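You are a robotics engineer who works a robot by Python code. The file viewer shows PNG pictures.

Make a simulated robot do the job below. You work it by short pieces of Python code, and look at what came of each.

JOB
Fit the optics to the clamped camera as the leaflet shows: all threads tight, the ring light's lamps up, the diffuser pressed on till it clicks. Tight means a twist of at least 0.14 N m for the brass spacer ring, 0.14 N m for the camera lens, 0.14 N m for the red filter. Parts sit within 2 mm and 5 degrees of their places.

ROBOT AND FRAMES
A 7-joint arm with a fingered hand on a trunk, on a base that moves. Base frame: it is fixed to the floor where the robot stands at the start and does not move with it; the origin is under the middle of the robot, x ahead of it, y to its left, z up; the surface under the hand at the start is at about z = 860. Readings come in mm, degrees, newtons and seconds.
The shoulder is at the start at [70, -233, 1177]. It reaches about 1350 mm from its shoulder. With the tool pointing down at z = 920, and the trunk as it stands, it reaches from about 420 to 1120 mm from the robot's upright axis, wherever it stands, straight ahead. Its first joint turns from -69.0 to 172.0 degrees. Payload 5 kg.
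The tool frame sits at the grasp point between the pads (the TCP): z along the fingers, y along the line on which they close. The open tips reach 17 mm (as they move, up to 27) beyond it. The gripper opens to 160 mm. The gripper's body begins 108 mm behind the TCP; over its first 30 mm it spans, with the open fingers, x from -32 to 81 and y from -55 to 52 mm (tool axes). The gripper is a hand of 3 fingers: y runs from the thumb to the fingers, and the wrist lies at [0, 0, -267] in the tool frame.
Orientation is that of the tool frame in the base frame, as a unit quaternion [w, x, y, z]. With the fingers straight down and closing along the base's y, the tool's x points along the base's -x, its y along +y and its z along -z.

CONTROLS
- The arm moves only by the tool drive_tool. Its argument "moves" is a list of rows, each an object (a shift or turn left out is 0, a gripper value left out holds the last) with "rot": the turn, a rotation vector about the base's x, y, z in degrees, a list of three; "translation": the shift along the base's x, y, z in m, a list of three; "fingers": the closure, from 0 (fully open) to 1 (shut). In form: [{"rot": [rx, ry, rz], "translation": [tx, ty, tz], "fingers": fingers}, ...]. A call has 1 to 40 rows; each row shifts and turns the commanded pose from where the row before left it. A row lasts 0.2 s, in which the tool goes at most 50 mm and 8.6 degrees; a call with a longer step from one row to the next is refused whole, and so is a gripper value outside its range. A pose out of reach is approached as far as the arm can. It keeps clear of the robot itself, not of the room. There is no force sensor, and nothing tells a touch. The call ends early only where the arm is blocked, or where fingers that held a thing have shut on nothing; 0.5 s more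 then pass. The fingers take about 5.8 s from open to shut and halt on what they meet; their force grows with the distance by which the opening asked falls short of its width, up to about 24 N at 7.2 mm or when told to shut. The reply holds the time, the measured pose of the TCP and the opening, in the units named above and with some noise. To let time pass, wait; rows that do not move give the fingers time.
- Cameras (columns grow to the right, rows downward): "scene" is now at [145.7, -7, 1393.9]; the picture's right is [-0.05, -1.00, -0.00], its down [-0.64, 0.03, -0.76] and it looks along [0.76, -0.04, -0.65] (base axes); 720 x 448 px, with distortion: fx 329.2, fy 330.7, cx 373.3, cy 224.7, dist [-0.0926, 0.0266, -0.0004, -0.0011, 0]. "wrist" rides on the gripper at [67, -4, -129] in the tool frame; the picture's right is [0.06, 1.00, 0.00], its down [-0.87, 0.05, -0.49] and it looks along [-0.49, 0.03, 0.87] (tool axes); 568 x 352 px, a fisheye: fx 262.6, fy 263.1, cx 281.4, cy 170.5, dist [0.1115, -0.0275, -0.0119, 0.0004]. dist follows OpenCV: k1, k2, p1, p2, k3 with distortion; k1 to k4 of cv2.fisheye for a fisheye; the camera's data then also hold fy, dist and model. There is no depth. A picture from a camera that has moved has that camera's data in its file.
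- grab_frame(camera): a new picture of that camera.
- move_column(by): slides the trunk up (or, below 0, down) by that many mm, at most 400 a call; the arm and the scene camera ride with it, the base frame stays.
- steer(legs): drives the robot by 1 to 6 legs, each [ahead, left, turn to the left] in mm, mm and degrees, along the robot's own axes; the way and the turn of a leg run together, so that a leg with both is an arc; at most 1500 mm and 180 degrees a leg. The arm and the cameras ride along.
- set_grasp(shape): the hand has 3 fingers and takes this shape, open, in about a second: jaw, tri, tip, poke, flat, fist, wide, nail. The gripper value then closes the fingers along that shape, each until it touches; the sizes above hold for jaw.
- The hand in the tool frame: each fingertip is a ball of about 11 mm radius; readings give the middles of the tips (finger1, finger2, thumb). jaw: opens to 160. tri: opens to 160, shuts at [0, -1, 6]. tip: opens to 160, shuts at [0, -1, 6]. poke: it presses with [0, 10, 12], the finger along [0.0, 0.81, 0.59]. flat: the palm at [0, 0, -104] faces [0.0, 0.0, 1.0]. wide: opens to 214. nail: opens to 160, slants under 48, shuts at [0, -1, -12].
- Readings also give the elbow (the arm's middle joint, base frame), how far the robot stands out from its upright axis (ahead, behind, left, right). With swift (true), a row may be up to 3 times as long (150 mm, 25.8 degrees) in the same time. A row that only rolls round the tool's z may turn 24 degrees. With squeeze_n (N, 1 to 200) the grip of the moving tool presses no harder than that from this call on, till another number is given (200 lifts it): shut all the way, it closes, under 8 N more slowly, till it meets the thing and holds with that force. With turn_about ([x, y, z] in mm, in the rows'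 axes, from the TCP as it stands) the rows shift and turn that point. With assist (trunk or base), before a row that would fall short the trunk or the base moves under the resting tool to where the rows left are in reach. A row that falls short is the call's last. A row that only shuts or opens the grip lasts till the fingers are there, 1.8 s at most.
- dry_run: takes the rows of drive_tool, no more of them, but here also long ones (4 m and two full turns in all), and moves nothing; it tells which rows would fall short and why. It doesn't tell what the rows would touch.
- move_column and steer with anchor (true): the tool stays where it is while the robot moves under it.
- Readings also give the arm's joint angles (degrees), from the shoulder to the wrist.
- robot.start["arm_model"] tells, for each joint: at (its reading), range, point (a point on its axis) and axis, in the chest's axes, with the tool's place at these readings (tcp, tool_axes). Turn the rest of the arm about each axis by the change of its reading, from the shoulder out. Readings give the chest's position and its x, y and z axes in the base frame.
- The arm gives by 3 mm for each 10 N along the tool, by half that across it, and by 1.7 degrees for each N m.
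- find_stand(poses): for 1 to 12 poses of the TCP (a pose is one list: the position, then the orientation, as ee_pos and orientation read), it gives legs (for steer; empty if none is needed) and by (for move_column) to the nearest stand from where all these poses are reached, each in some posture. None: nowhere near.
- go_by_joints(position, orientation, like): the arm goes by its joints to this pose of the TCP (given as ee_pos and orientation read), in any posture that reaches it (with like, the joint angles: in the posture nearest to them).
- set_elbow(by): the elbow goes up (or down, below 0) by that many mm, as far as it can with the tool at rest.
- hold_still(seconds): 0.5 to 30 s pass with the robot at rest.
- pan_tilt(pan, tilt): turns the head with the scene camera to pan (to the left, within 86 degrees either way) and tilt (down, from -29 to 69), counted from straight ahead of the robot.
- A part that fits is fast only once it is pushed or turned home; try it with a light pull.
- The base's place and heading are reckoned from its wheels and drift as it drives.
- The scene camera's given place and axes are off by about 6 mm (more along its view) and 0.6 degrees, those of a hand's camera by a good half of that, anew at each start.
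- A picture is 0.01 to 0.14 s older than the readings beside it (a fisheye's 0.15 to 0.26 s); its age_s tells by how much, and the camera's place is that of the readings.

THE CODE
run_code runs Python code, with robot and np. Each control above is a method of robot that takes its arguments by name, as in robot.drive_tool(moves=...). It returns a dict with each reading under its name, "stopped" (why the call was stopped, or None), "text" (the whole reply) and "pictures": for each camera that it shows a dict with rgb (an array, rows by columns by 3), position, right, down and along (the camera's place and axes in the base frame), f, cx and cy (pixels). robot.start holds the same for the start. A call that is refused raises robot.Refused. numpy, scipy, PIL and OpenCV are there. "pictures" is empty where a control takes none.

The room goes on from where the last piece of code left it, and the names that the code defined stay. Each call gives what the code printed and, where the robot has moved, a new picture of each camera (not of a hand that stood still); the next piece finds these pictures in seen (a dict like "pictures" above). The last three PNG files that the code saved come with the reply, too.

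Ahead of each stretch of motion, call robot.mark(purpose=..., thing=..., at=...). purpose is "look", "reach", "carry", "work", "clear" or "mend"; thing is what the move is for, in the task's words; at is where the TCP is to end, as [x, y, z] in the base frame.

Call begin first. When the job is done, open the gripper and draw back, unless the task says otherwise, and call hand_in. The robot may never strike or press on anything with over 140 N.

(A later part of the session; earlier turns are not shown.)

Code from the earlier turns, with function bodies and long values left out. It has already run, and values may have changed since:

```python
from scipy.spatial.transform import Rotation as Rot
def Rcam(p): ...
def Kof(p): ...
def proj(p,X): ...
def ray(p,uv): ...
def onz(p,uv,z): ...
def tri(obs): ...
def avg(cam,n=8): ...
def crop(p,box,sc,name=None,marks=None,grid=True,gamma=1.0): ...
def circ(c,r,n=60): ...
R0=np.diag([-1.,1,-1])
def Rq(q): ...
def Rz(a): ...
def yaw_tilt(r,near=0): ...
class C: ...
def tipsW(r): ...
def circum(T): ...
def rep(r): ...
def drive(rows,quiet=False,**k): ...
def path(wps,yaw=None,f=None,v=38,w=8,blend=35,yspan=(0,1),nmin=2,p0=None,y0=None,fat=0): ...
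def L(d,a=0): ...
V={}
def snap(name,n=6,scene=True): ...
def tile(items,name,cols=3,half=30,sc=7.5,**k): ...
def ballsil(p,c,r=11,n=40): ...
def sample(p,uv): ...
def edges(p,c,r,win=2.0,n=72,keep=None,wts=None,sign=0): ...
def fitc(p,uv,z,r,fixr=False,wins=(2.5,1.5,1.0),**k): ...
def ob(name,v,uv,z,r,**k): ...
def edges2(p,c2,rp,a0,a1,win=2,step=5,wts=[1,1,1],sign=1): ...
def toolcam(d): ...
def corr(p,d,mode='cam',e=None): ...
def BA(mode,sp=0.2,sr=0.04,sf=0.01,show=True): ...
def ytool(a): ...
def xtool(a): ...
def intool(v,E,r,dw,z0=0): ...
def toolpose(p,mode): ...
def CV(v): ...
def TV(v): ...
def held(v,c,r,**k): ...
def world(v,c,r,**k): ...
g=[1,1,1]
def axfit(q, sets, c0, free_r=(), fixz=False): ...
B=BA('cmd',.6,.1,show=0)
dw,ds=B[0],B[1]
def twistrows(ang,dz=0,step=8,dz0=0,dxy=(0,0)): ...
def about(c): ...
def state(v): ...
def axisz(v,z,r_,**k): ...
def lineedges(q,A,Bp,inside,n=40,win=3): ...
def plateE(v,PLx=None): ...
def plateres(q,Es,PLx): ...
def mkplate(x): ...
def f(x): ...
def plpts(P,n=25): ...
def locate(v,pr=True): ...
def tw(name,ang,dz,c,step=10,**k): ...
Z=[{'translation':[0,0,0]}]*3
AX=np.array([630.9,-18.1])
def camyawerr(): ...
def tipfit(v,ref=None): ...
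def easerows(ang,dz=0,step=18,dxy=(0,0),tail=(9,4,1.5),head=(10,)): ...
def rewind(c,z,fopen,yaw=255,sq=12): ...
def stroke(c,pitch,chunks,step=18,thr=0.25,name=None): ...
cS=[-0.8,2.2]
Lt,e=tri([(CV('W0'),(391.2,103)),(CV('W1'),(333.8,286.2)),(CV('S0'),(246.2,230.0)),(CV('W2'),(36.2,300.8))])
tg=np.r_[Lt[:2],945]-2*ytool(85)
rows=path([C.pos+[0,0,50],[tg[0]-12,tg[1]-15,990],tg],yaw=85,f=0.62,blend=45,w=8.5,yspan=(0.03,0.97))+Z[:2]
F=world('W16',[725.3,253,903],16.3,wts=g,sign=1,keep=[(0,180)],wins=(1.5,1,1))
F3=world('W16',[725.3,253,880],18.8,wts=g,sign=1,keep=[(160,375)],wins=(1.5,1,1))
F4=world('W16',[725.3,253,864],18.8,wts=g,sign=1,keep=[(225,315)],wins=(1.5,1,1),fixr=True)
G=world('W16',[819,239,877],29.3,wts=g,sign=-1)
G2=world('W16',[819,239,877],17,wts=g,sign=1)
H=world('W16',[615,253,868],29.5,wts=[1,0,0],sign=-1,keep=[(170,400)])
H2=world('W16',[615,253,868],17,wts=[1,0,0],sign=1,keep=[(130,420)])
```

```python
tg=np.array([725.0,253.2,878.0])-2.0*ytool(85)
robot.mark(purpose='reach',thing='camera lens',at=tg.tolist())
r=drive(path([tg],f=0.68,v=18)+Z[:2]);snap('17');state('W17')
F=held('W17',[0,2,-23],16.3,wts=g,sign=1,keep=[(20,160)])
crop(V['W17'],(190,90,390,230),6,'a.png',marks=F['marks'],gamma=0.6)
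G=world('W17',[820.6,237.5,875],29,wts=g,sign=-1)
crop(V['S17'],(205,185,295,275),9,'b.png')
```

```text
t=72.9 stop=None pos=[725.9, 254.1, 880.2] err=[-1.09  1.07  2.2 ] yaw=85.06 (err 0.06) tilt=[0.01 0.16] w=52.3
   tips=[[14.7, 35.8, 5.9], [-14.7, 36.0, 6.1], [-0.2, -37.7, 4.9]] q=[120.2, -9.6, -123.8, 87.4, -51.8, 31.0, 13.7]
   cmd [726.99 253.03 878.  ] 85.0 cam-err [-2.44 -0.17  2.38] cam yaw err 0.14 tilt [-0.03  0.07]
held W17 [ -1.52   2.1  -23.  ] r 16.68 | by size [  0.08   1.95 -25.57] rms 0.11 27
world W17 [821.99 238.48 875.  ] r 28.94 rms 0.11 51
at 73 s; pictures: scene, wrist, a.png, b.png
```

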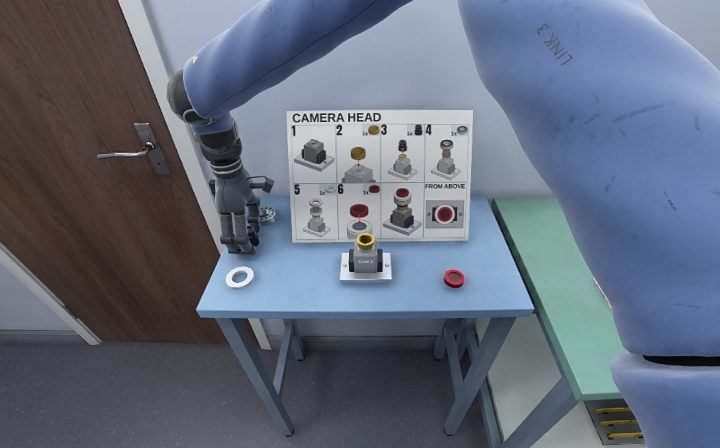

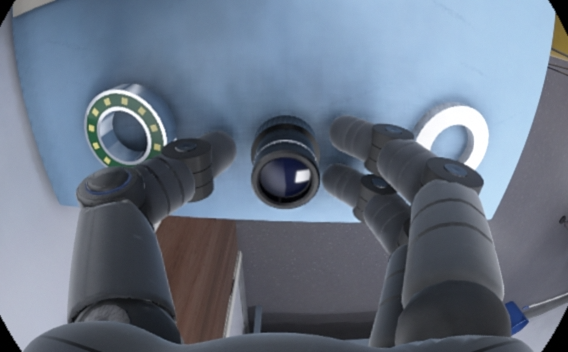

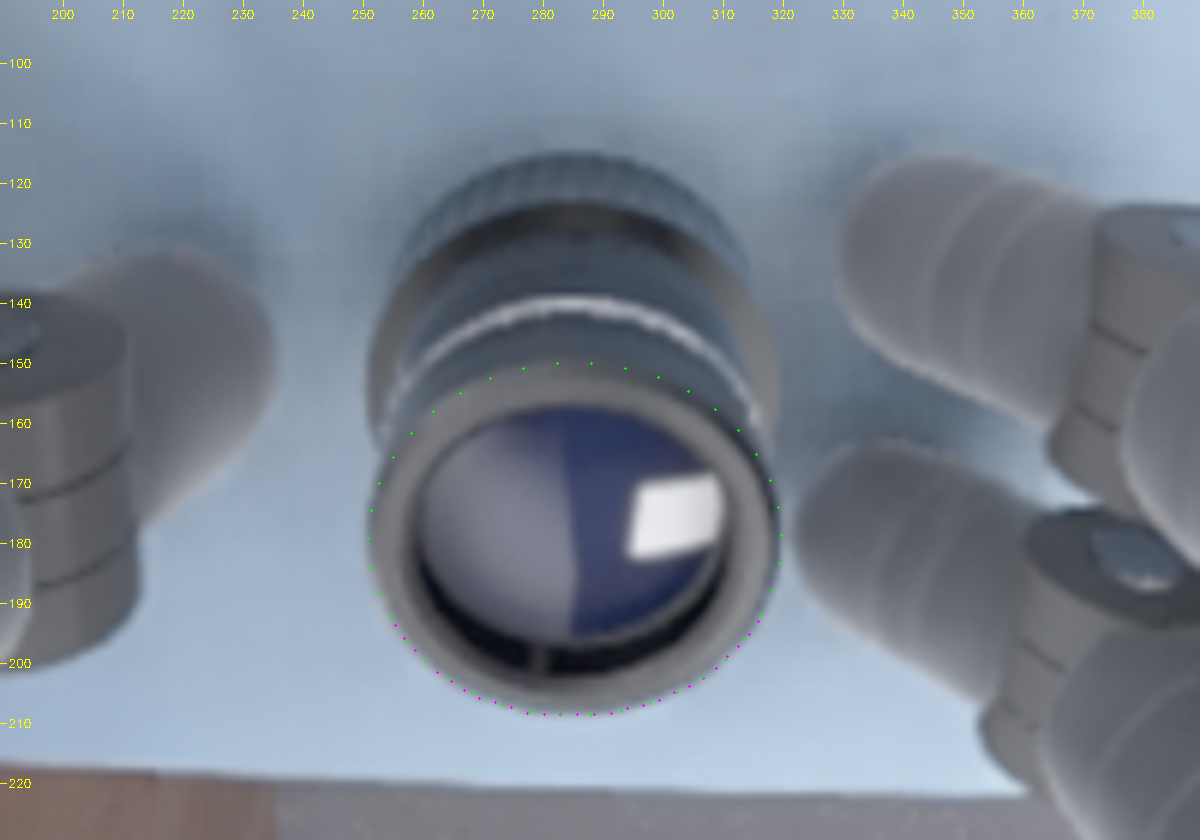

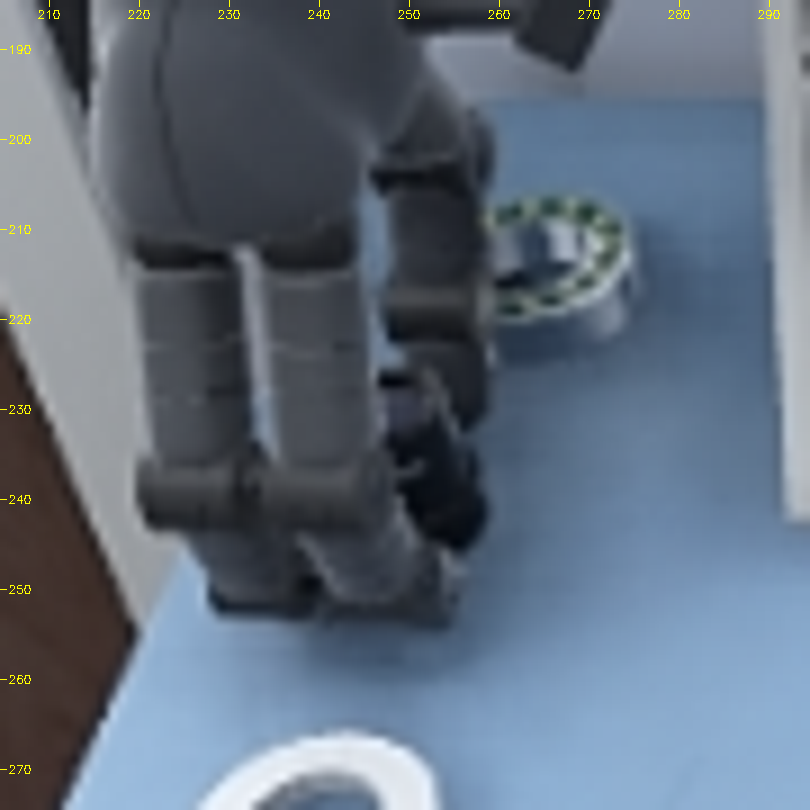

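```python
def lensfit(v,c=(0.3,2,-26),pr=True):
    q=TV(v);c=np.array(c,float)
    for it_ in range(2):
        E1=edges(q,c,16.2,2 if it_==0 else 1.2,n=120,keep=[(0,180)],wts=g,sign=1);x,_=axfit(q,[(E1,0,16.2)],c);c=np.r_[intool(v,E1,16.2,dw,-26)]
    return c,E1
c,E1=lensfit('W17');print(c)
S_=held('W17',[0.3,2,0],18.9,wts=g,sign=1,keep=[(170,370)]);Bt=held('W17',[0.3,2,14],18.9,wts=g,sign=1,keep=[(215,325)],fixr=True)
I_=held('W17',[0.3,2,-26],13,wts=g,sign=1,keep=[(40,140),(270,330)])
robot.mark(purpose='reach',thing='camera lens',at=C.pos.tolist())
r=drive([{'fingers':1.0}],squeeze_n=14);snap('18');print(circum(r['fingertips']))
c,E2=lensfit('W18');print(c)
tile([('W17',285,160,S_['marks']+Bt['marks']+I_['marks']),('W18',285,160,[(E2,(255,0,255))])],'a.png',cols=2,half=55,sc=6,gamma=.6)
```

```text
[  0.3    1.96 -25.99]
held W17 [0.87 1.67 0.  ] r 19.17 | by size [ 1.74  1.6  -1.75] rms 0.11 34
held W17 [ 1.31  1.76 14.  ] r 18.9 | by size [  84.07   -5.27 -131.13] rms 0.08 21
held W17 [  0.67   1.7  -26.  ] r 12.68 | by size [ -0.95   1.85 -23.36] rms 0.12 29
t=74.6 stop=None pos=[725.9, 254.1, 880.3] err=[-1.09  1.07  2.3 ] yaw=85.06 (err 0.06) tilt=[0.01 0.16] w=31.9
   tips=[[15.1, 25.1, 6.6], [-14.9, 25.3, 5.6], [-0.1, -26.9, 3.6]] q=[120.2, -9.6, -123.8, 87.4, -51.8, 31.0, 13.7]
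(array([-0.06,  1.31]), np.float64(28.20966191592462))
[  0.68   1.64 -27.24]
at 75 s; pictures: scene, wrist, a.png
```

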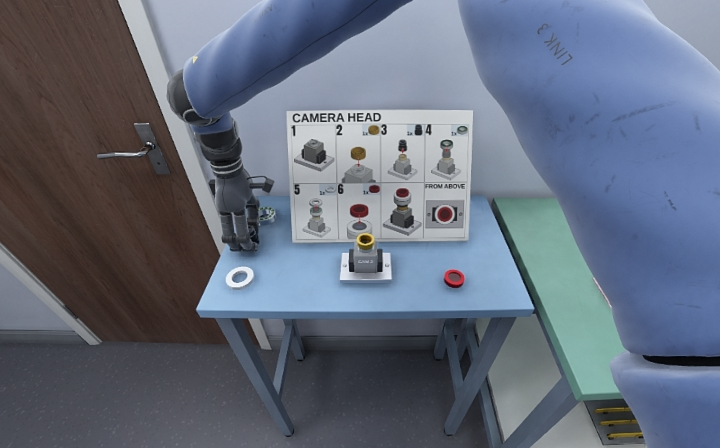

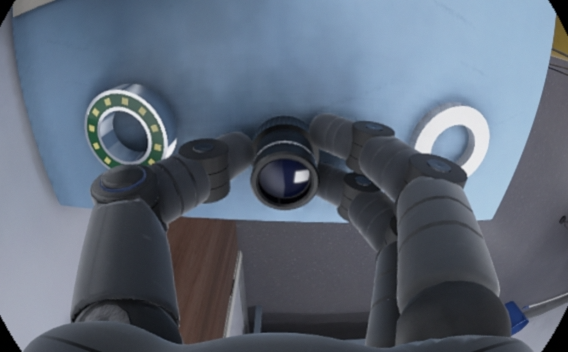

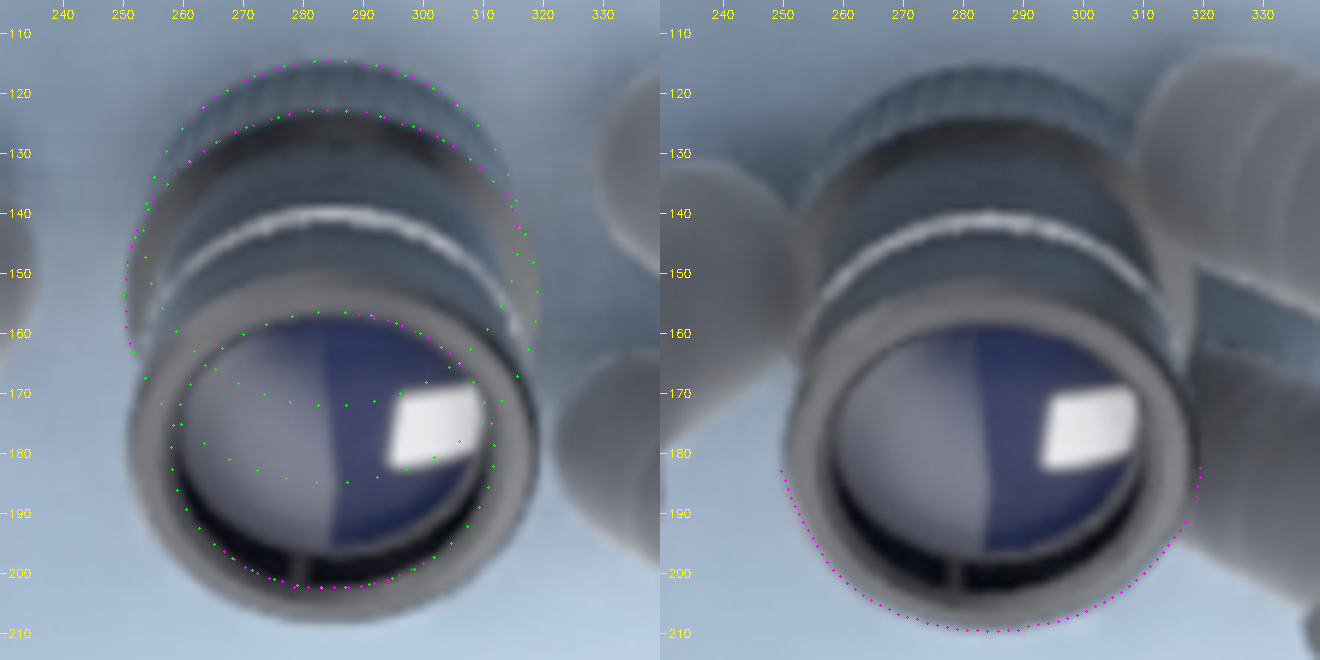

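```python
cL=[0,1.5]
tg=np.r_[AX,990]-1.5*ytool(255)
robot.mark(purpose='carry',thing='camera lens',at=tg.tolist())
rows=path([C.pos+[-8,0,115],tg+[0,50,10],tg],yaw=255,blend=70,yspan=(0.05,1),w=8.5)+Z[:2]
print(robot.dry_run(moves=rows)['text'])
r=drive(rows);snap('19');state('W19');e=locate('W19')
c,E2=lensfit('W19');print(c)
S_=held('W19',[0,1.5,0.7],19.2,wts=g,sign=1,keep=[(215,320)],fixr=True);I_=held('W19',[0,1.5,-26.3],12.7,wts=g,sign=1,keep=[(40,140),(270,330)],fixr=True)
held('W18',[0,1.5,0.7],19.2,wts=g,sign=1,keep=[(215,320)],fixr=True);held('W18',[0,1.5,-26.3],12.7,wts=g,sign=1,keep=[(40,140),(270,330)],fixr=True)
MC=np.array([630.2,-18.0])
def target_in_tool(v,z):
    p=V[v];e=p['e'];Rt=Rot.from_rotvec(e[3:],degrees=True).as_matrix()@Rz(p['cmd'][1])@R0;return (np.r_[MC,z]-p['cmd'][0]-e[:3])@Rt
t=target_in_tool('W19',949.1);print('spacer in tool',t)
A=held('W19',t,17.8,wts=[1,0,-1],sign=-1,keep=[(220,320)],fixr=True)
tile([('W19',285,150,S_['marks']+I_['marks']+[(proj(V['W19']['q'],circ(np.r_[MC,949.1],r_)),(255,0,0)) for r_ in(17.8,12.9)]),('W18',285,150)],'a.png',cols=2,half=65,sc=5.5,gamma=.6)
crop(V['S19'],(315,185,415,285),9,'b.png')
```

```text
every row is in reach
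fingertips at the last pose, as now bent (base frame): [[654.0, -8.0, 987.0], [648.0, -37.0, 987.0], [601.0, -9.0, 989.0]]
t=80.4 stop=None pos=[627.2, -15.6, 992.8] err=[-2.25  2.11  2.8 ] yaw=255.05 (err 0.05) tilt=[-0.39  0.13] w=31.3
   tips=[[15.1, 25.1, 6.6], [-14.9, 25.3, 5.6], [-0.1, -26.9, 3.6]] q=[140.8, 14.0, -132.5, 119.7, -43.5, 30.6, -155.3]
   cmd [629.45 -17.71 990.  ] 255.0 cam-err [-2.59 -0.54  1.87] cam yaw err 0.16 tilt [-0.2   0.16]
   located W19 true-cmd [-1.09  0.39  1.54  0.    0.   -0.12] n [0, 26, 40, 32] age 0.182
[  0.67   1.28 -26.78]
held W19 [0.28 1.29 0.7 ] r 19.2 | by size [ 0.92  1.27 -1.21] rms 0.11 20
held W19 [  0.6   1.4 -26.3] r 12.7 | by size [  1.22   1.32 -27.17] rms 0.14 28
held W18 [0.17 1.33 0.7 ] r 19.2 | by size [ 0.95  1.3  -1.68] rms 0.1 20
held W18 [  0.25   1.39 -26.3 ] r 12.7 | by size [ -0.27   1.49 -25.58] rms 0.14 29
spacer in tool [-0.18  1.96 42.44]
held W19 [ 2.59  1.26 42.44] r 17.8 | by size [-1.18  1.49 57.59] rms 0.15 19
at 80 s; pictures: scene, wrist, a.png, b.png
```

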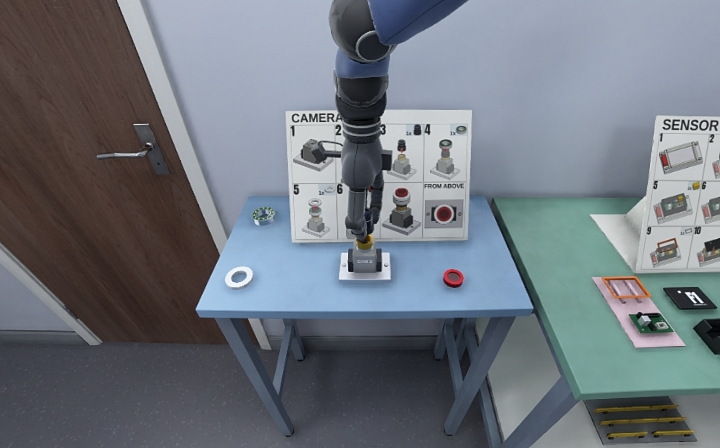

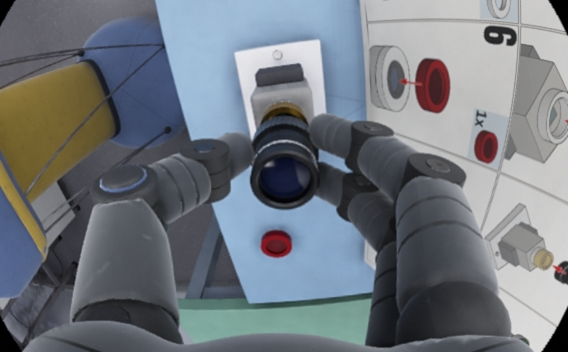

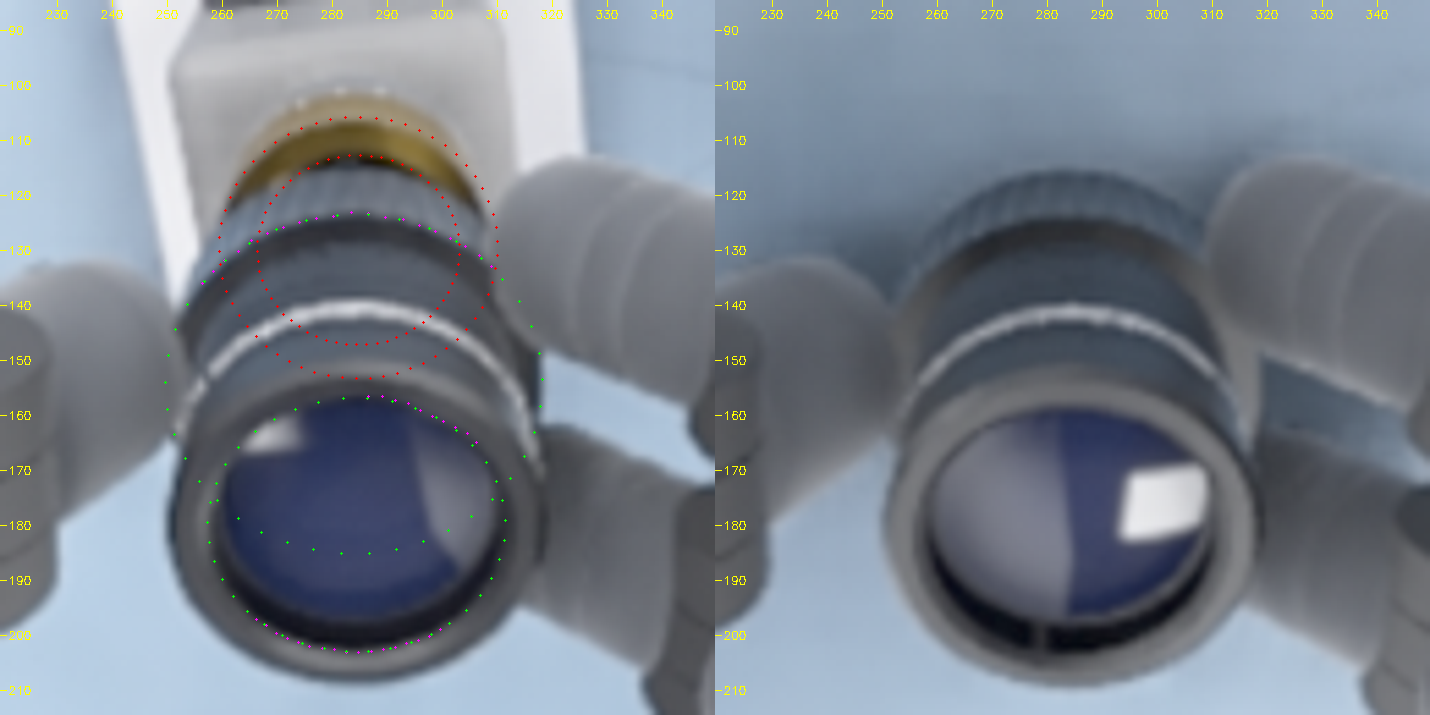

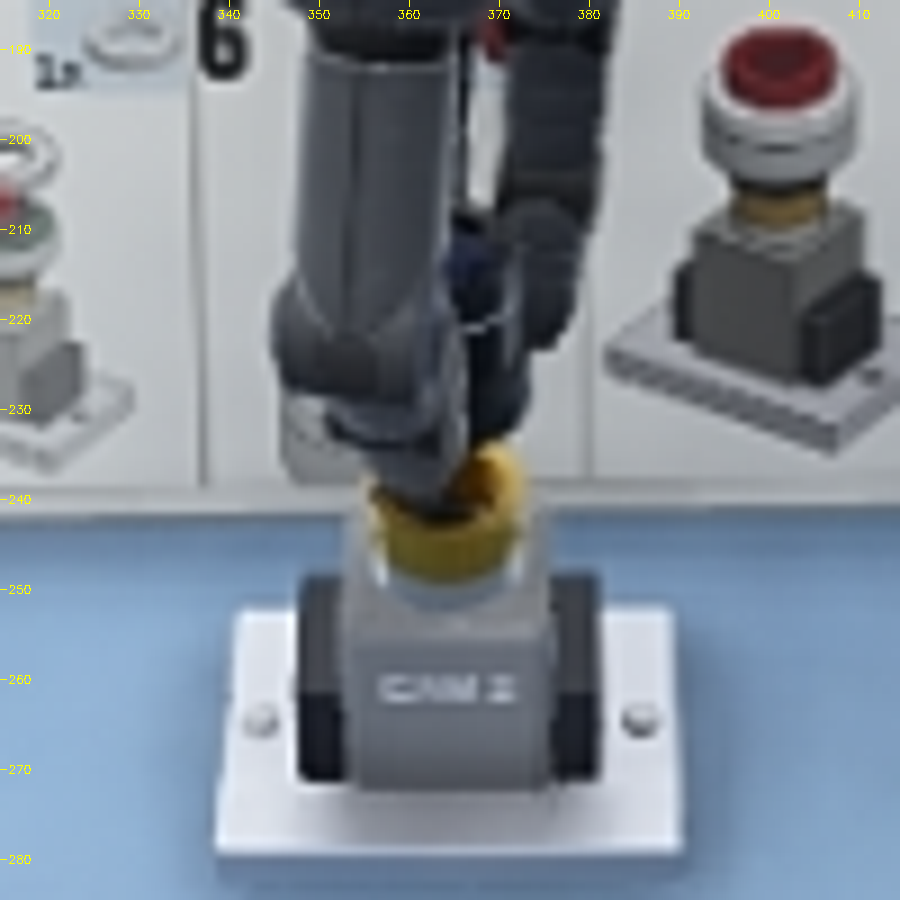

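```python
cL=[0.1,1.4]
tg=C.pos-0.7*xtool(255)+0.35*ytool(255);tg[2]=965.8
robot.mark(purpose='carry',thing='camera lens',at=tg.tolist())
r=drive(path([tg+[0,0,12],tg],v=6,blend=5)+Z[:2]);snap('20');state('W20');e=locate('W20');print(C.pos[2]+e[2],target_in_tool('W20',949.1))
def lenspose(v):
    S_=held(v,[0,1.5,0.7],19.2,wts=g,sign=1,keep=[(215,320)],fixr=True);I_=held(v,[0,1.5,-26.3],12.7,wts=g,sign=1,keep=[(40,140),(270,330)],fixr=True);return S_['marks']+I_['marks']
m=lenspose('W20')
tile([('W20',285,150,m),('W19',285,150)],'a.png',cols=2,half=65,sc=5.5,gamma=.6)
crop(V['S20'],(315,185,415,285),9,'b.png')
```

```text
t=82.3 stop=None pos=[628.1, -15.0, 968.6] err=[-1.51  3.48  2.8 ] yaw=255.05 (err 0.05) tilt=[-0.23  0.11] w=31.3
   tips=[[15.1, 25.1, 6.6], [-15.4, 24.4, 4.3], [-0.1, -26.9, 3.6]] q=[138.8, 13.8, -133.0, 120.2, -43.1, 28.1, -155.1]
   cmd [629.61 -18.48 965.8 ] 255.0 cam-err [-3.1  -0.54  1.99] cam yaw err 0.16 tilt [-0.17  0.13]
   located W20 true-cmd [-1.07  0.81  1.42  0.02  0.01 -0.16] n [4, 24, 40, 27] age 0.181
967.2209577106626 [ 0.11  1.7  18.12]
held W20 [0.53 1.02 0.7 ] r 19.2 | by size [0.74 1.02 0.05] rms 0.15 20
held W20 [  0.8    1.06 -26.3 ] r 12.7 | by size [  1.17   0.98 -26.86] rms 0.14 29
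at 82 s; pictures: scene, wrist, a.png, b.png
```

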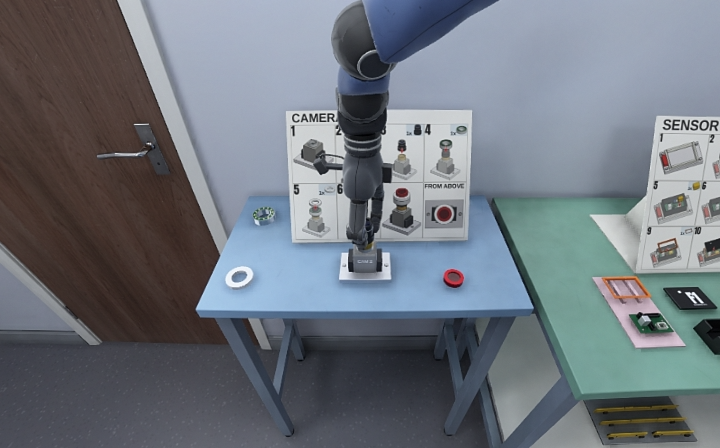

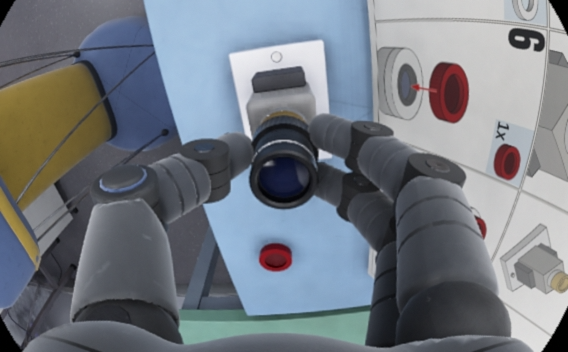

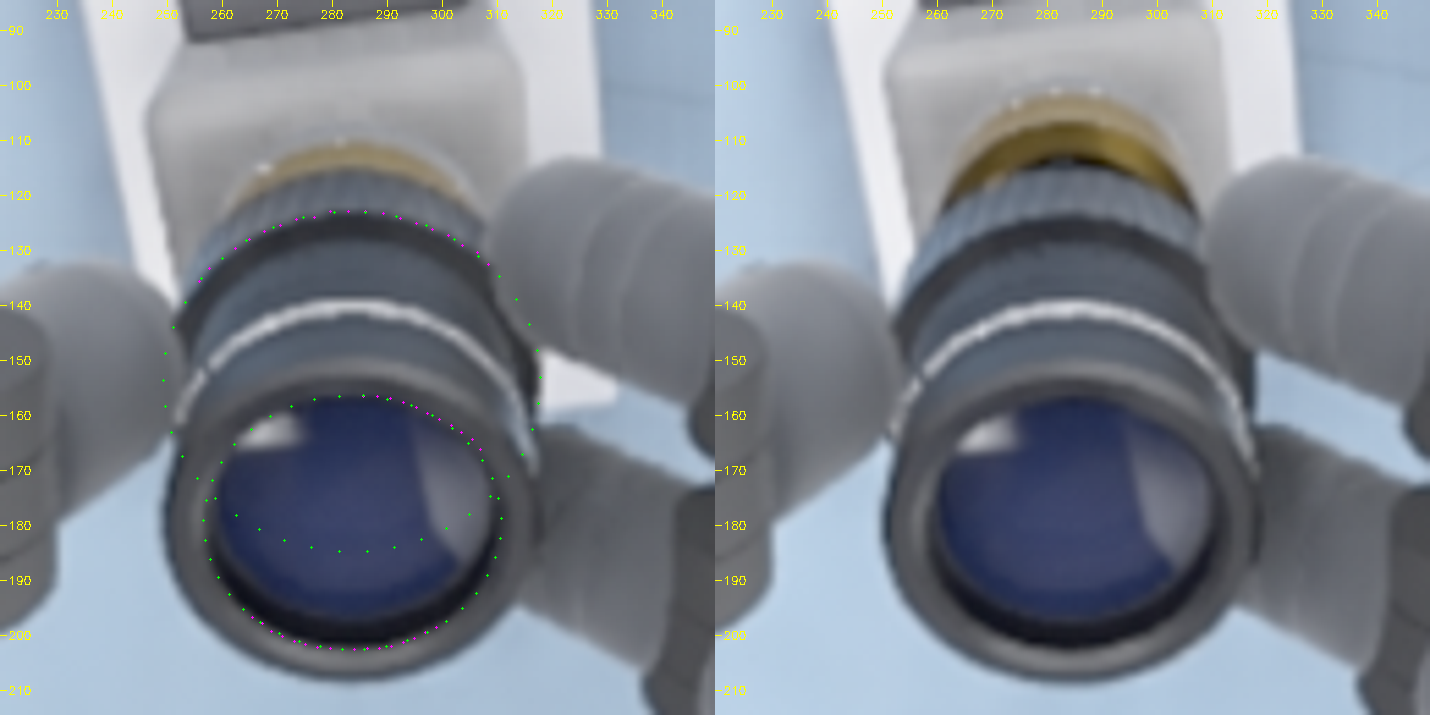

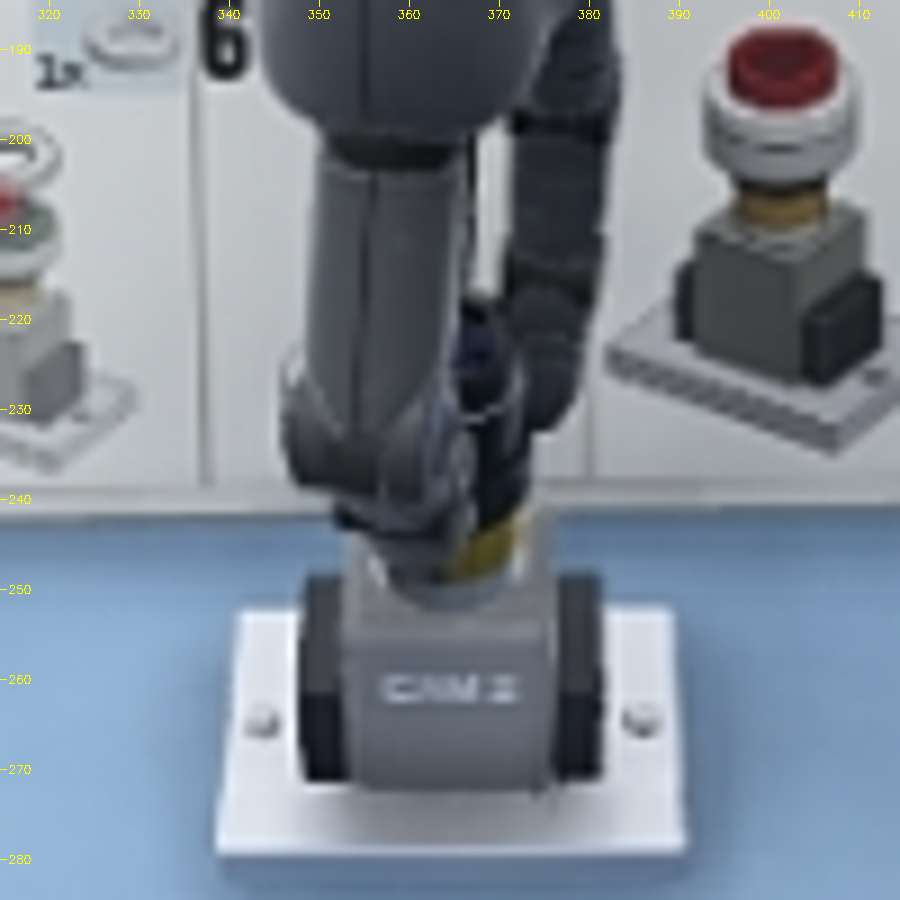

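```python
robot.mark(purpose='work',thing='camera lens',at=[630,-18,964])
rows=easerows(-320,-0.7,16,head=(5,10));rows[0]['translation'][2]-=0.0012
r=drive(rows+Z[:1],turn_about=about(cL));print('LAG',camyawerr());snap('21');e=locate('W21');print(C.pos[2]+e[2],target_in_tool('W21',949.1));m=lenspose('W21')
r=drive(path([C.pos+[0,0,4]])+Z[:2]);snap('22');e=locate('W22');print(C.pos[2]+e[2],target_in_tool('W22',949.1));m2=lenspose('W22')
tile([('W21',285,150,m),('W22',285,150,m2)],'a.png',cols=2,half=65,sc=5.5,gamma=.6)
tile([('S21',363,232),('S22',363,232)],'b.png',cols=2,half=26,sc=10)
```

```text
t=87.4 stop=None pos=[627.2, -17.8, 967.7] err=[-2.56  1.63  3.8 ] yaw=-65.35 (err -0.35) tilt=[-0.03  0.16] w=30.0
   tips=[[15.1, 25.1, 6.6], [-14.9, 24.2, 6.6], [-0.1, -26.9, 3.6]] q=[120.2, 23.7, -108.0, 118.8, -72.1, 21.2, 159.3]
LAG -0.20746298511664918
   located W21 true-cmd [-0.94  1.01  2.28  0.    0.    0.53] n [0, 13, 40, 40] age 0.181
966.1817366357723 [-0.22  1.42 17.08]
held W21 [0.64 1.3  0.7 ] r 19.2 | by size [0.48 1.31 1.18] rms 0.01 20
held W21 [  0.86   1.35 -26.3 ] r 12.7 | by size [  1.12   1.32 -26.68] rms 0.12 29
t=88.3 stop=None pos=[627.6, -17.5, 968.6] err=[-2.16  1.93  0.7 ] yaw=-65.25 (err -0.25) tilt=[-0.06 -0.1 ] w=29.7
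   tips=[[15.1, 25.1, 6.6], [-14.8, 24.0, 7.4], [-0.1, -26.9, 3.6]] q=[120.3, 23.6, -108.0, 118.6, -72.3, 21.5, 159.2]
   located W22 true-cmd [-0.62  0.3  -0.89 -0.    0.   -0.5 ] n [0, 13, 40, 40] age 0.18
967.0135465477493 [ 0.59  1.43 17.91]
held W22 [1.01 0.91 0.7 ] r 19.2 | by size [0.35 0.94 2.75] rms 0.11 20
held W22 [  1.54   0.89 -26.3 ] r 12.7 | by size [  0.76   0.99 -25.23] rms 0.15 29
at 88 s; pictures: scene, wrist, a.png, b.png
```

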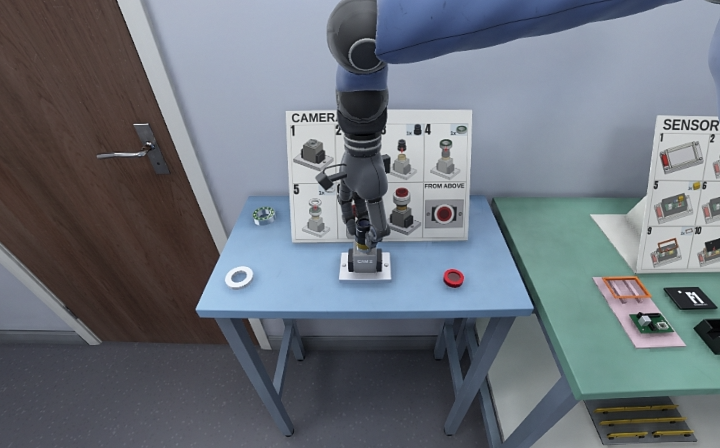

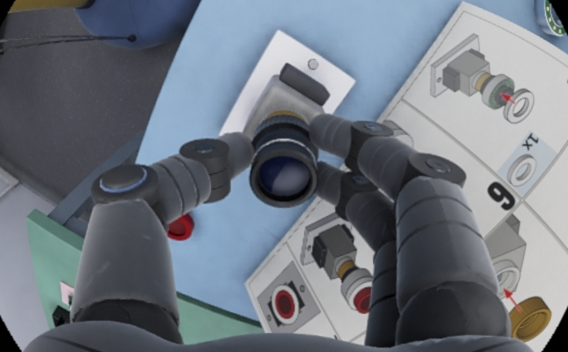

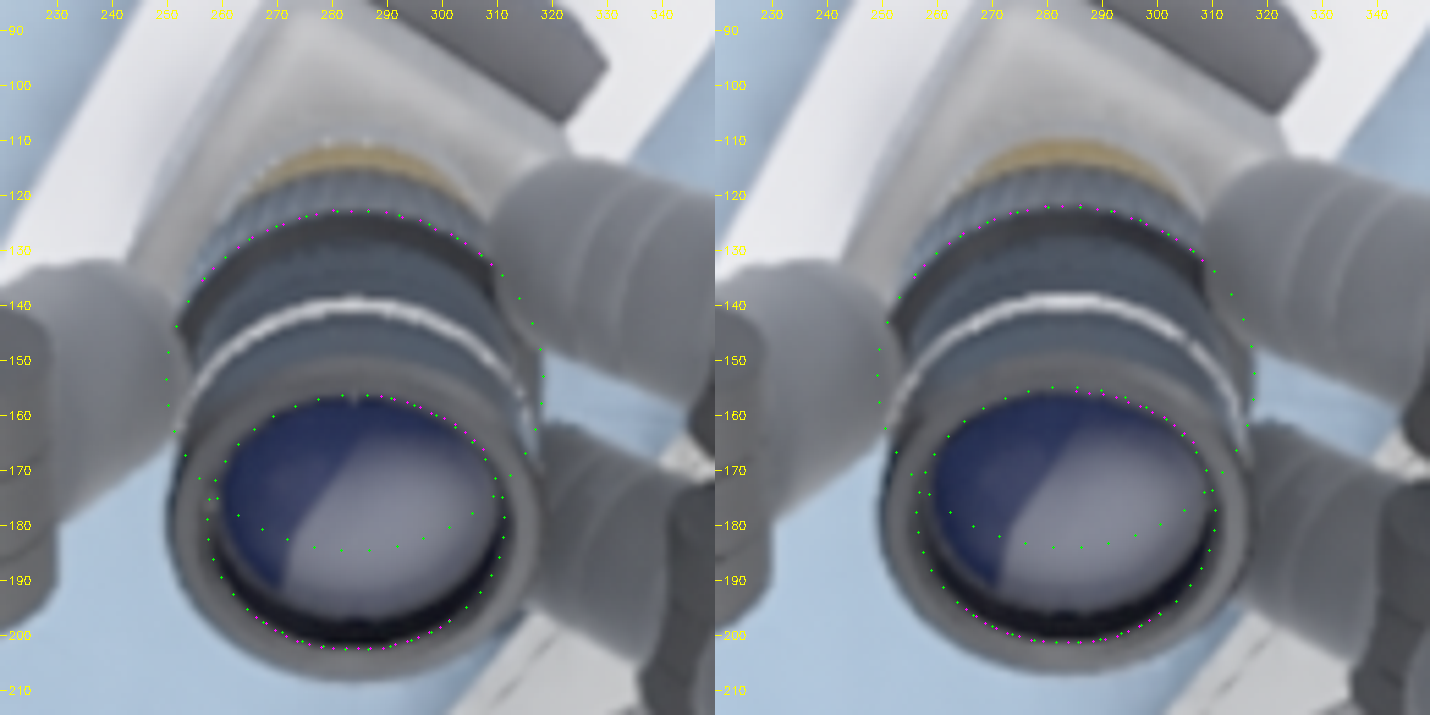

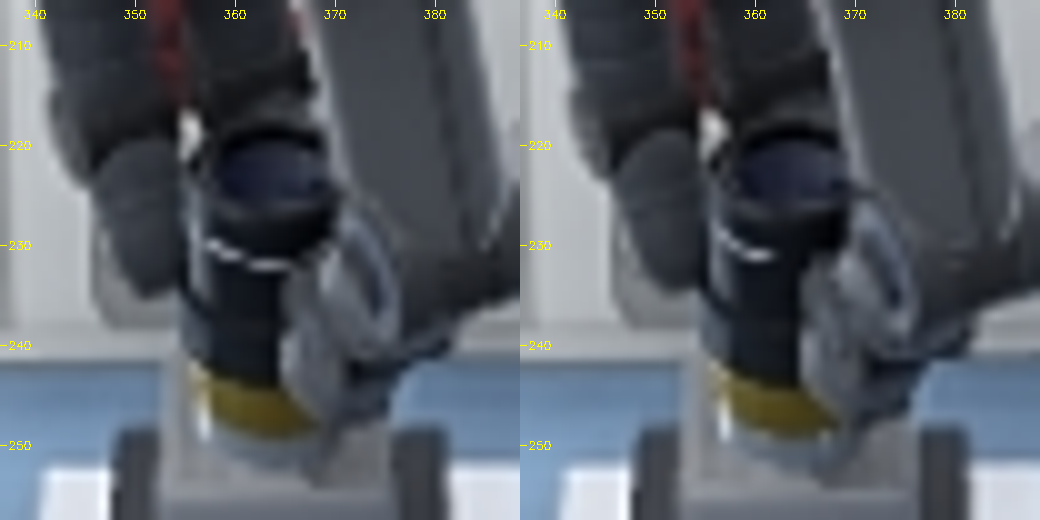

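```python
robot.mark(purpose='work',thing='camera lens',at=[630,-18,963])
AX=np.array([631.1,-18.5])
r=rewind(cL,964.3,0.72)
done=stroke(cL,0.8,[320],name='23',thr=0.15);print(done)
if not done:
    r=rewind(cL,963.5,0.72)
    done=stroke(cL,0.8,[320],name='24',thr=0.15);print(done)
vs=[v for v in('230','240') if 'W'+v in V]
for v in vs: lenspose('W'+v)
tile([('W'+v,285,150) for v in vs],'a.png',cols=2,half=55,sc=6,gamma=.6)
tile([('S'+v,363,232) for v in ['21']+vs],'b.png',cols=3,half=24,sc=9)
```

```text
t=95.1 stop=None pos=[627.8, -16.9, 968.8] err=[-1.92  1.33  4.5 ] yaw=254.73 (err -0.27) tilt=[-0.07  0.09] w=31.3
   tips=[[15.2, 25.3, 5.6], [-15.7, 23.0, 5.6], [0.1, -28.8, 5.4]] q=[138.0, 14.3, -132.0, 120.1, -44.7, 27.8, -155.2]
t=99.6 stop=None pos=[628.2, -18.0, 967.1] err=[-1.67  1.18  3.51] yaw=-65.09 (err -0.09) tilt=[-0.23  0.28] w=29.3
   tips=[[15.3, 24.6, 7.2], [-15.7, 23.0, 5.6], [0.1, -28.3, 5.1]] q=[120.9, 23.5, -109.0, 118.6, -71.0, 21.8, 159.0]
   LAG -0.09 0.08
False
t=105.6 stop=None pos=[625.7, -16.3, 968.7] err=[-4.02  1.93  5.2 ] yaw=254.79 (err -0.21) tilt=[0. 0.] w=28.9
   tips=[[15.5, 24.5, 5.8], [-14.5, 24.8, 5.8], [0.3, -26.3, 4.9]] q=[137.1, 15.1, -130.4, 120.1, -46.5, 27.5, -155.5]
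t=110.1 stop=None pos=[628.0, -18.1, 967.3] err=[-1.87  1.08  4.51] yaw=-65.00 (err 0.00) tilt=[-0.04  0.16] w=28.2
   tips=[[15.5, 24.5, 5.8], [-15.4, 24.0, 6.0], [-0.3, -26.6, 5.0]] q=[121.8, 23.2, -110.2, 118.7, -69.8, 22.0, 159.3]
   LAG 0.0 0.05
False
held W230 [1.37 0.56 0.7 ] r 19.2 | by size [1.22 0.56 1.15] rms 0.06 20
held W230 [  1.54   0.55 -26.3 ] r 12.7 | by size [  1.25   0.58 -25.89] rms 0.2 29
held W240 [0.67 1.12 0.7 ] r 19.2 | by size [-0.25  1.15  3.48] rms 0.18 20
held W240 [  1.45   1.05 -26.3 ] r 12.7 | by size [  0.65   1.23 -25.17] rms 0.21 28
at 110 s; pictures: scene, wrist, a.png, b.png
```

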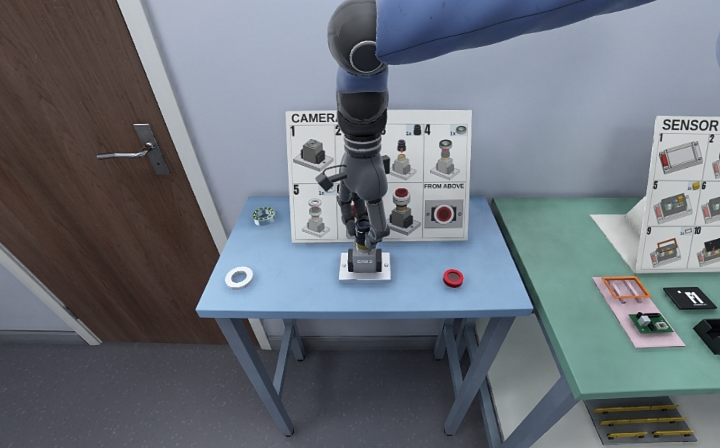

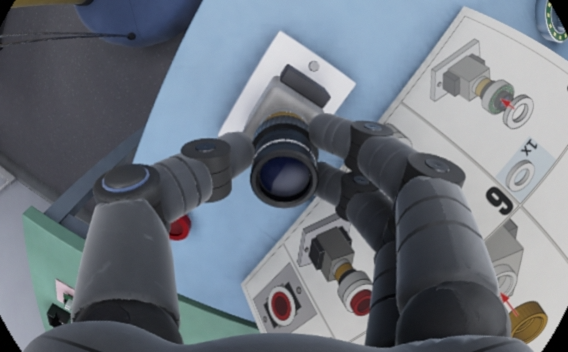

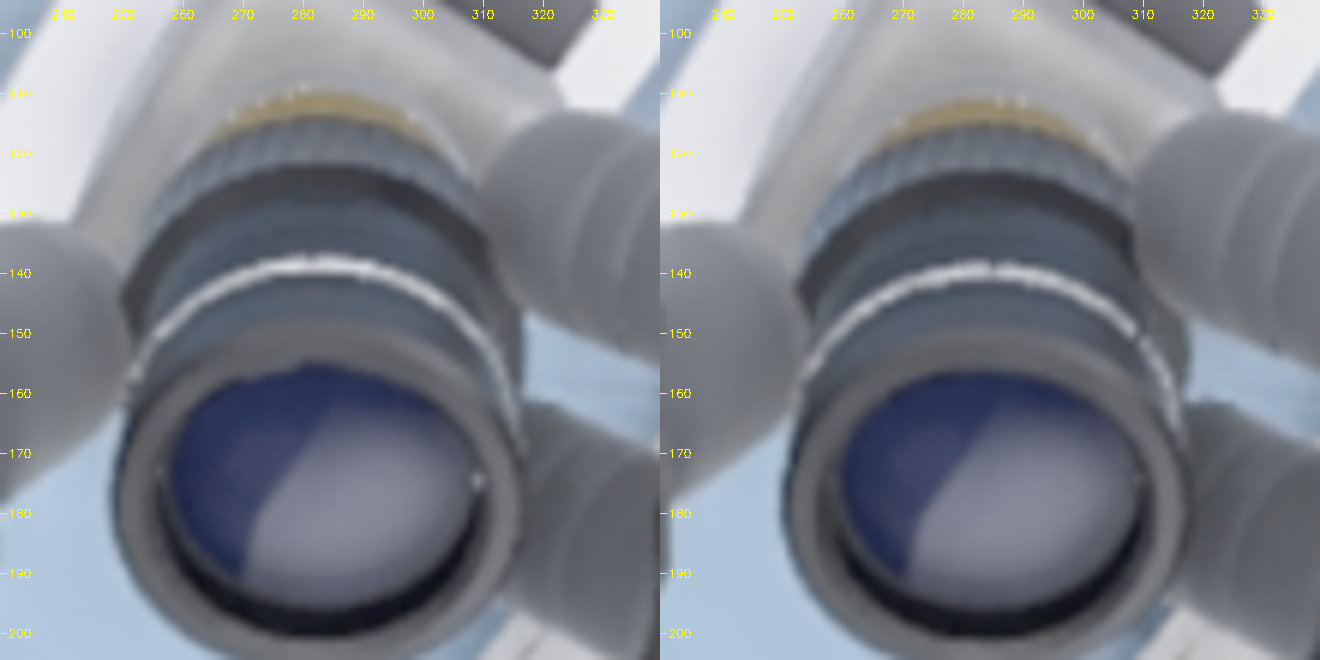

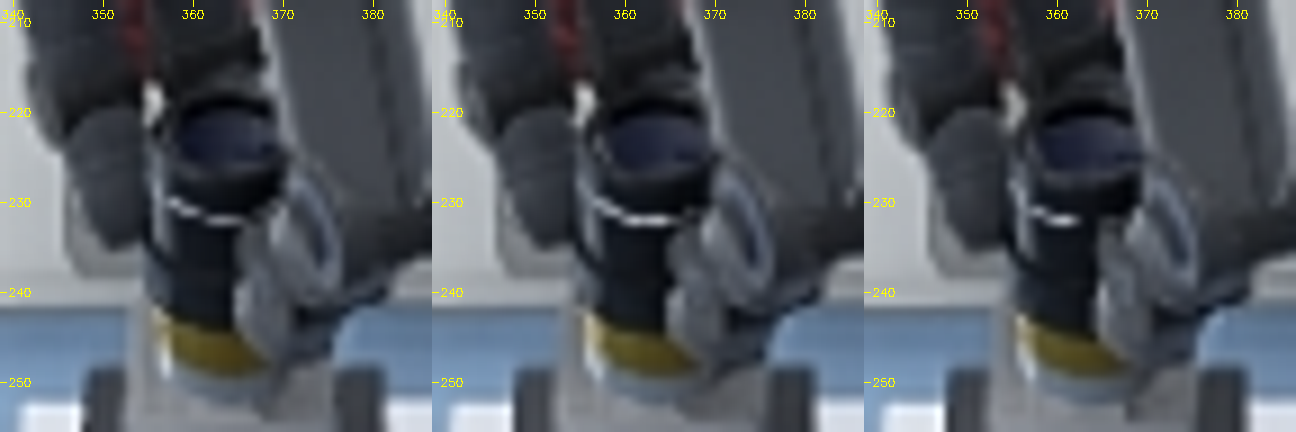

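```python
robot.mark(purpose='work',thing='camera lens',at=[630,-18,962])
r=rewind(cL,961.3,0.72,sq=18);snap('25');e=locate('W25');lenspose('W25')
done=stroke(cL,0.8,[150,85,85],name='26',thr=0.5);print(done)
vs=[v for v in('25','260','261','262') if 'W'+v in V]
tile([('W'+v,285,140) for v in vs],'a.png',cols=2,half=45,sc=7,gamma=.6)
tile([('S'+v,363,232) for v in vs],'b.png',cols=4,half=24,sc=7)
```

```text
t=116.3 stop=None pos=[626.6, -17.6, 966.0] err=[-3.12  0.63  4.7 ] yaw=255.05 (err 0.05) tilt=[0.11 0.23] w=28.8
   tips=[[15.5, 24.5, 5.8], [-14.4, 24.2, 5.7], [-0.3, -26.1, 5.3]] q=[138.1, 14.3, -132.1, 120.4, -44.3, 27.3, -155.2]
   located W25 true-cmd [-1.08  0.8   3.52  0.01  0.01 -0.14] n [2, 24, 40, 26] age 0.177
held W25 [0.45 1.51 0.7 ] r 19.2 | by size [0.55 1.5  0.39] rms 0.1 20
held W25 [  0.82   2.   -26.3 ] r 12.7 | by size [  1.61   1.65 -27.56] rms 0.19 29
t=118.8 stop=None pos=[632.4, -19.5, 966.1] err=[-0.03 -1.46  5.13] yaw=105.85 (err 0.85) tilt=[ 0. -0.] w=28.7
   tips=[[15.5, 22.7, 6.3], [-14.8, 26.6, 6.3], [-0.3, -26.1, 5.3]] q=[126.7, 21.1, -116.8, 118.8, -63.1, 23.8, -10.6]
   LAG 0.85 0.88
True
at 119 s; pictures: scene, wrist, a.png, b.png
```

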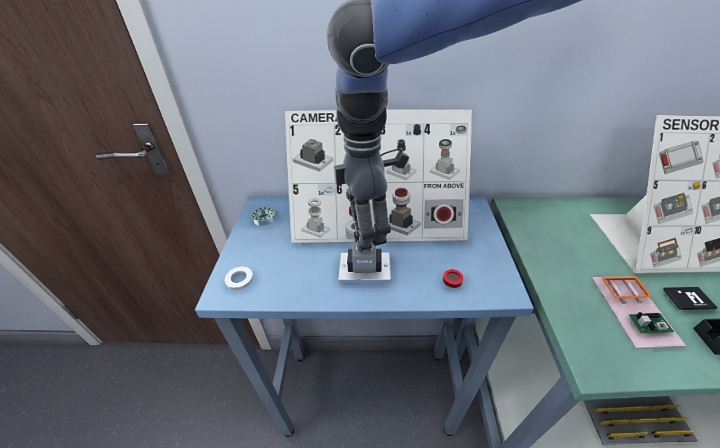

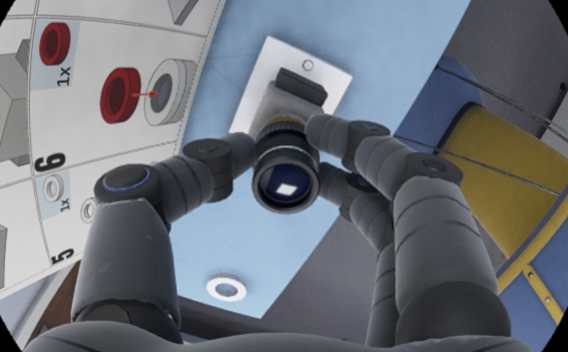

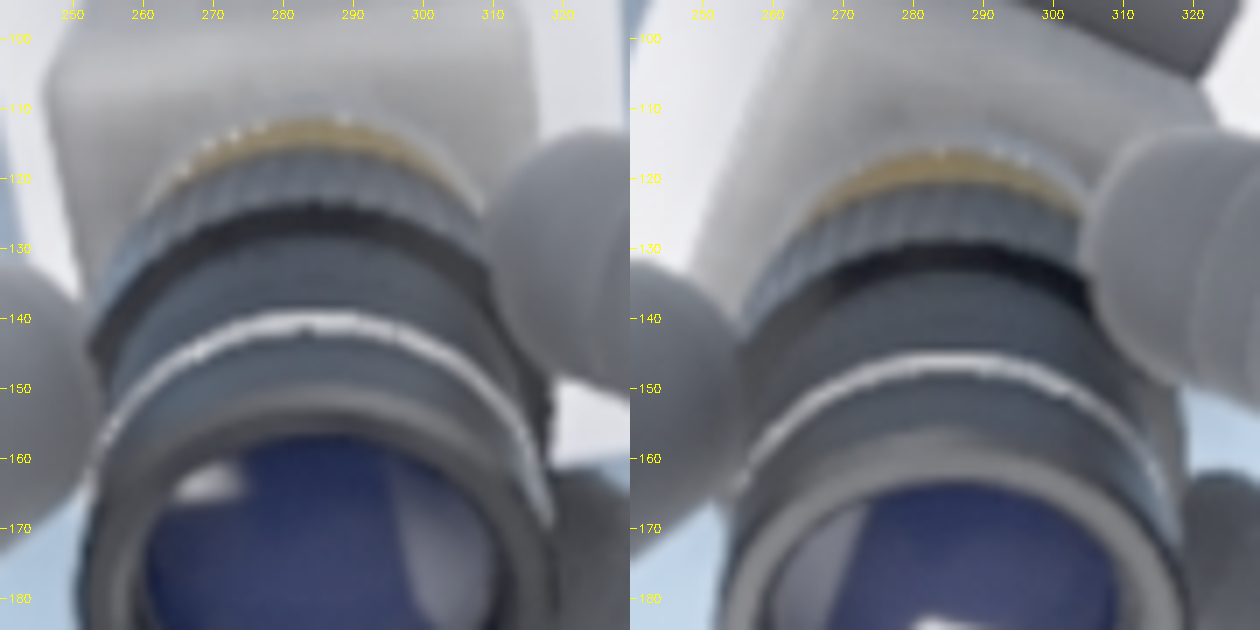

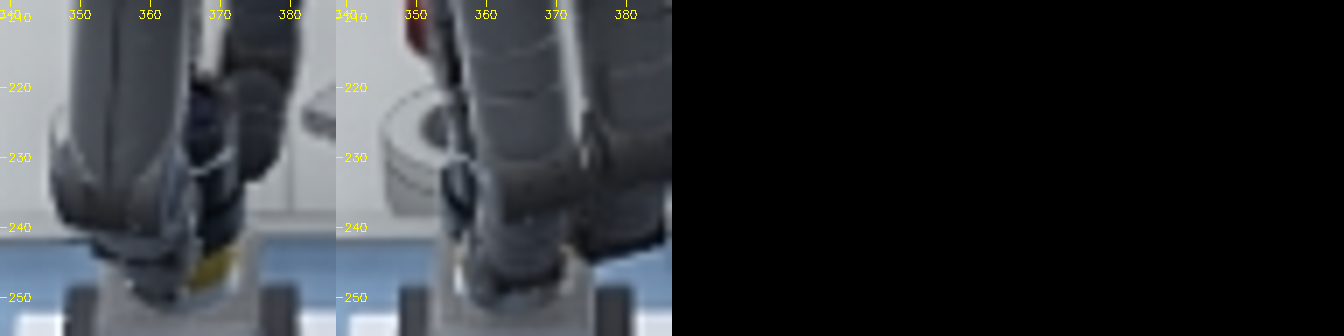

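```python
X=B[2];lBL,lBR,lTL=X['lfBL'],X['lfBR'],X['lfTL'];print(lBL,lBR,lTL)
LF=np.array([lBL+a*(lBR-lBL)+b*(lTL-lBL) for a in np.linspace(0,1,80) for b in np.linspace(0,1,60)])
side=np.array([np.r_[(lBL+b*(lTL-lBL)*[1.4,1.4,0])[:2],z] for b in np.linspace(0,1,50) for z in np.arange(860,min(1127,866+b*1.4*261),5)])
LF=np.vstack([LF,side,side+(lBR-lBL)])
def handsph(w):
    k=45+w*0.28
    return [([0,0,-135],55),([0,0,-200],45),([0,0,-267],55),([67,-4,-135],26),([0,-(w/2+12),5],12),([0,-(w/2+34),-18],15),([0,-k,-58],17)]+[([sx,y,z],r_) for sx in(15,-15) for y,z,r_ in((w/2+11,6,11),(w/2+32,-12,13),(k,-48,15))]
def clear(rows,w):
    P=C.pos.copy();y=C.yaw;out=[]
    for m in rows:
        P=P+np.array(m.get('translation',[0,0,0]))*1000;y+=m.get('rot',[0,0,0])[2];R=Rz(y)@R0
        out.append(min(np.linalg.norm(LF-(P+R@np.array(c,float)),axis=1).min()-r_ for c,r_ in handsph(w)))
    return np.round(out)
RL=np.array([820.8,238.3,876.5])
tg=np.r_[RL[:2],925]-1.2*ytool(40)
rows=path([C.pos+[0,0,75],[690,245,1010],tg+[0,2,35],tg],yaw=40,f=0.53,blend=60,yspan=(0.12,0.9))+Z[:2]
print(len(rows),clear(rows+[L([0,0,-47])],75));print(robot.dry_run(moves=rows+[L([0,0,-47])])['text'])
print(onz(CV('W16'),[(68,10),(150,1),(97,166),(70,40)],860))
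crop(V['W16'],(0,0,280,180),4.5,'a.png')
```

```text
[718.34 153.73 863.91] [ 701.8  -266.89  865.43] [ 869.58  148.19 1125.41]
18 [55. 66. 82. 79. 72. 65. 58. 52. 48. 46. 38. 30. 24. 21. 20. 19. 19. 19. 19.]
every row is in reach
fingertips at the last pose, as now bent (base frame): [[794.0, 246.0, 878.0], [814.0, 268.0, 877.0], [836.0, 219.0, 879.0]]
[[912.92 144.25 860.  ]
 [827.69 155.27 860.  ]
 [923.5  301.77 860.  ]
 [915.6  171.95 860.  ]]
at 119 s; pictures: scene, wrist, a.png
```

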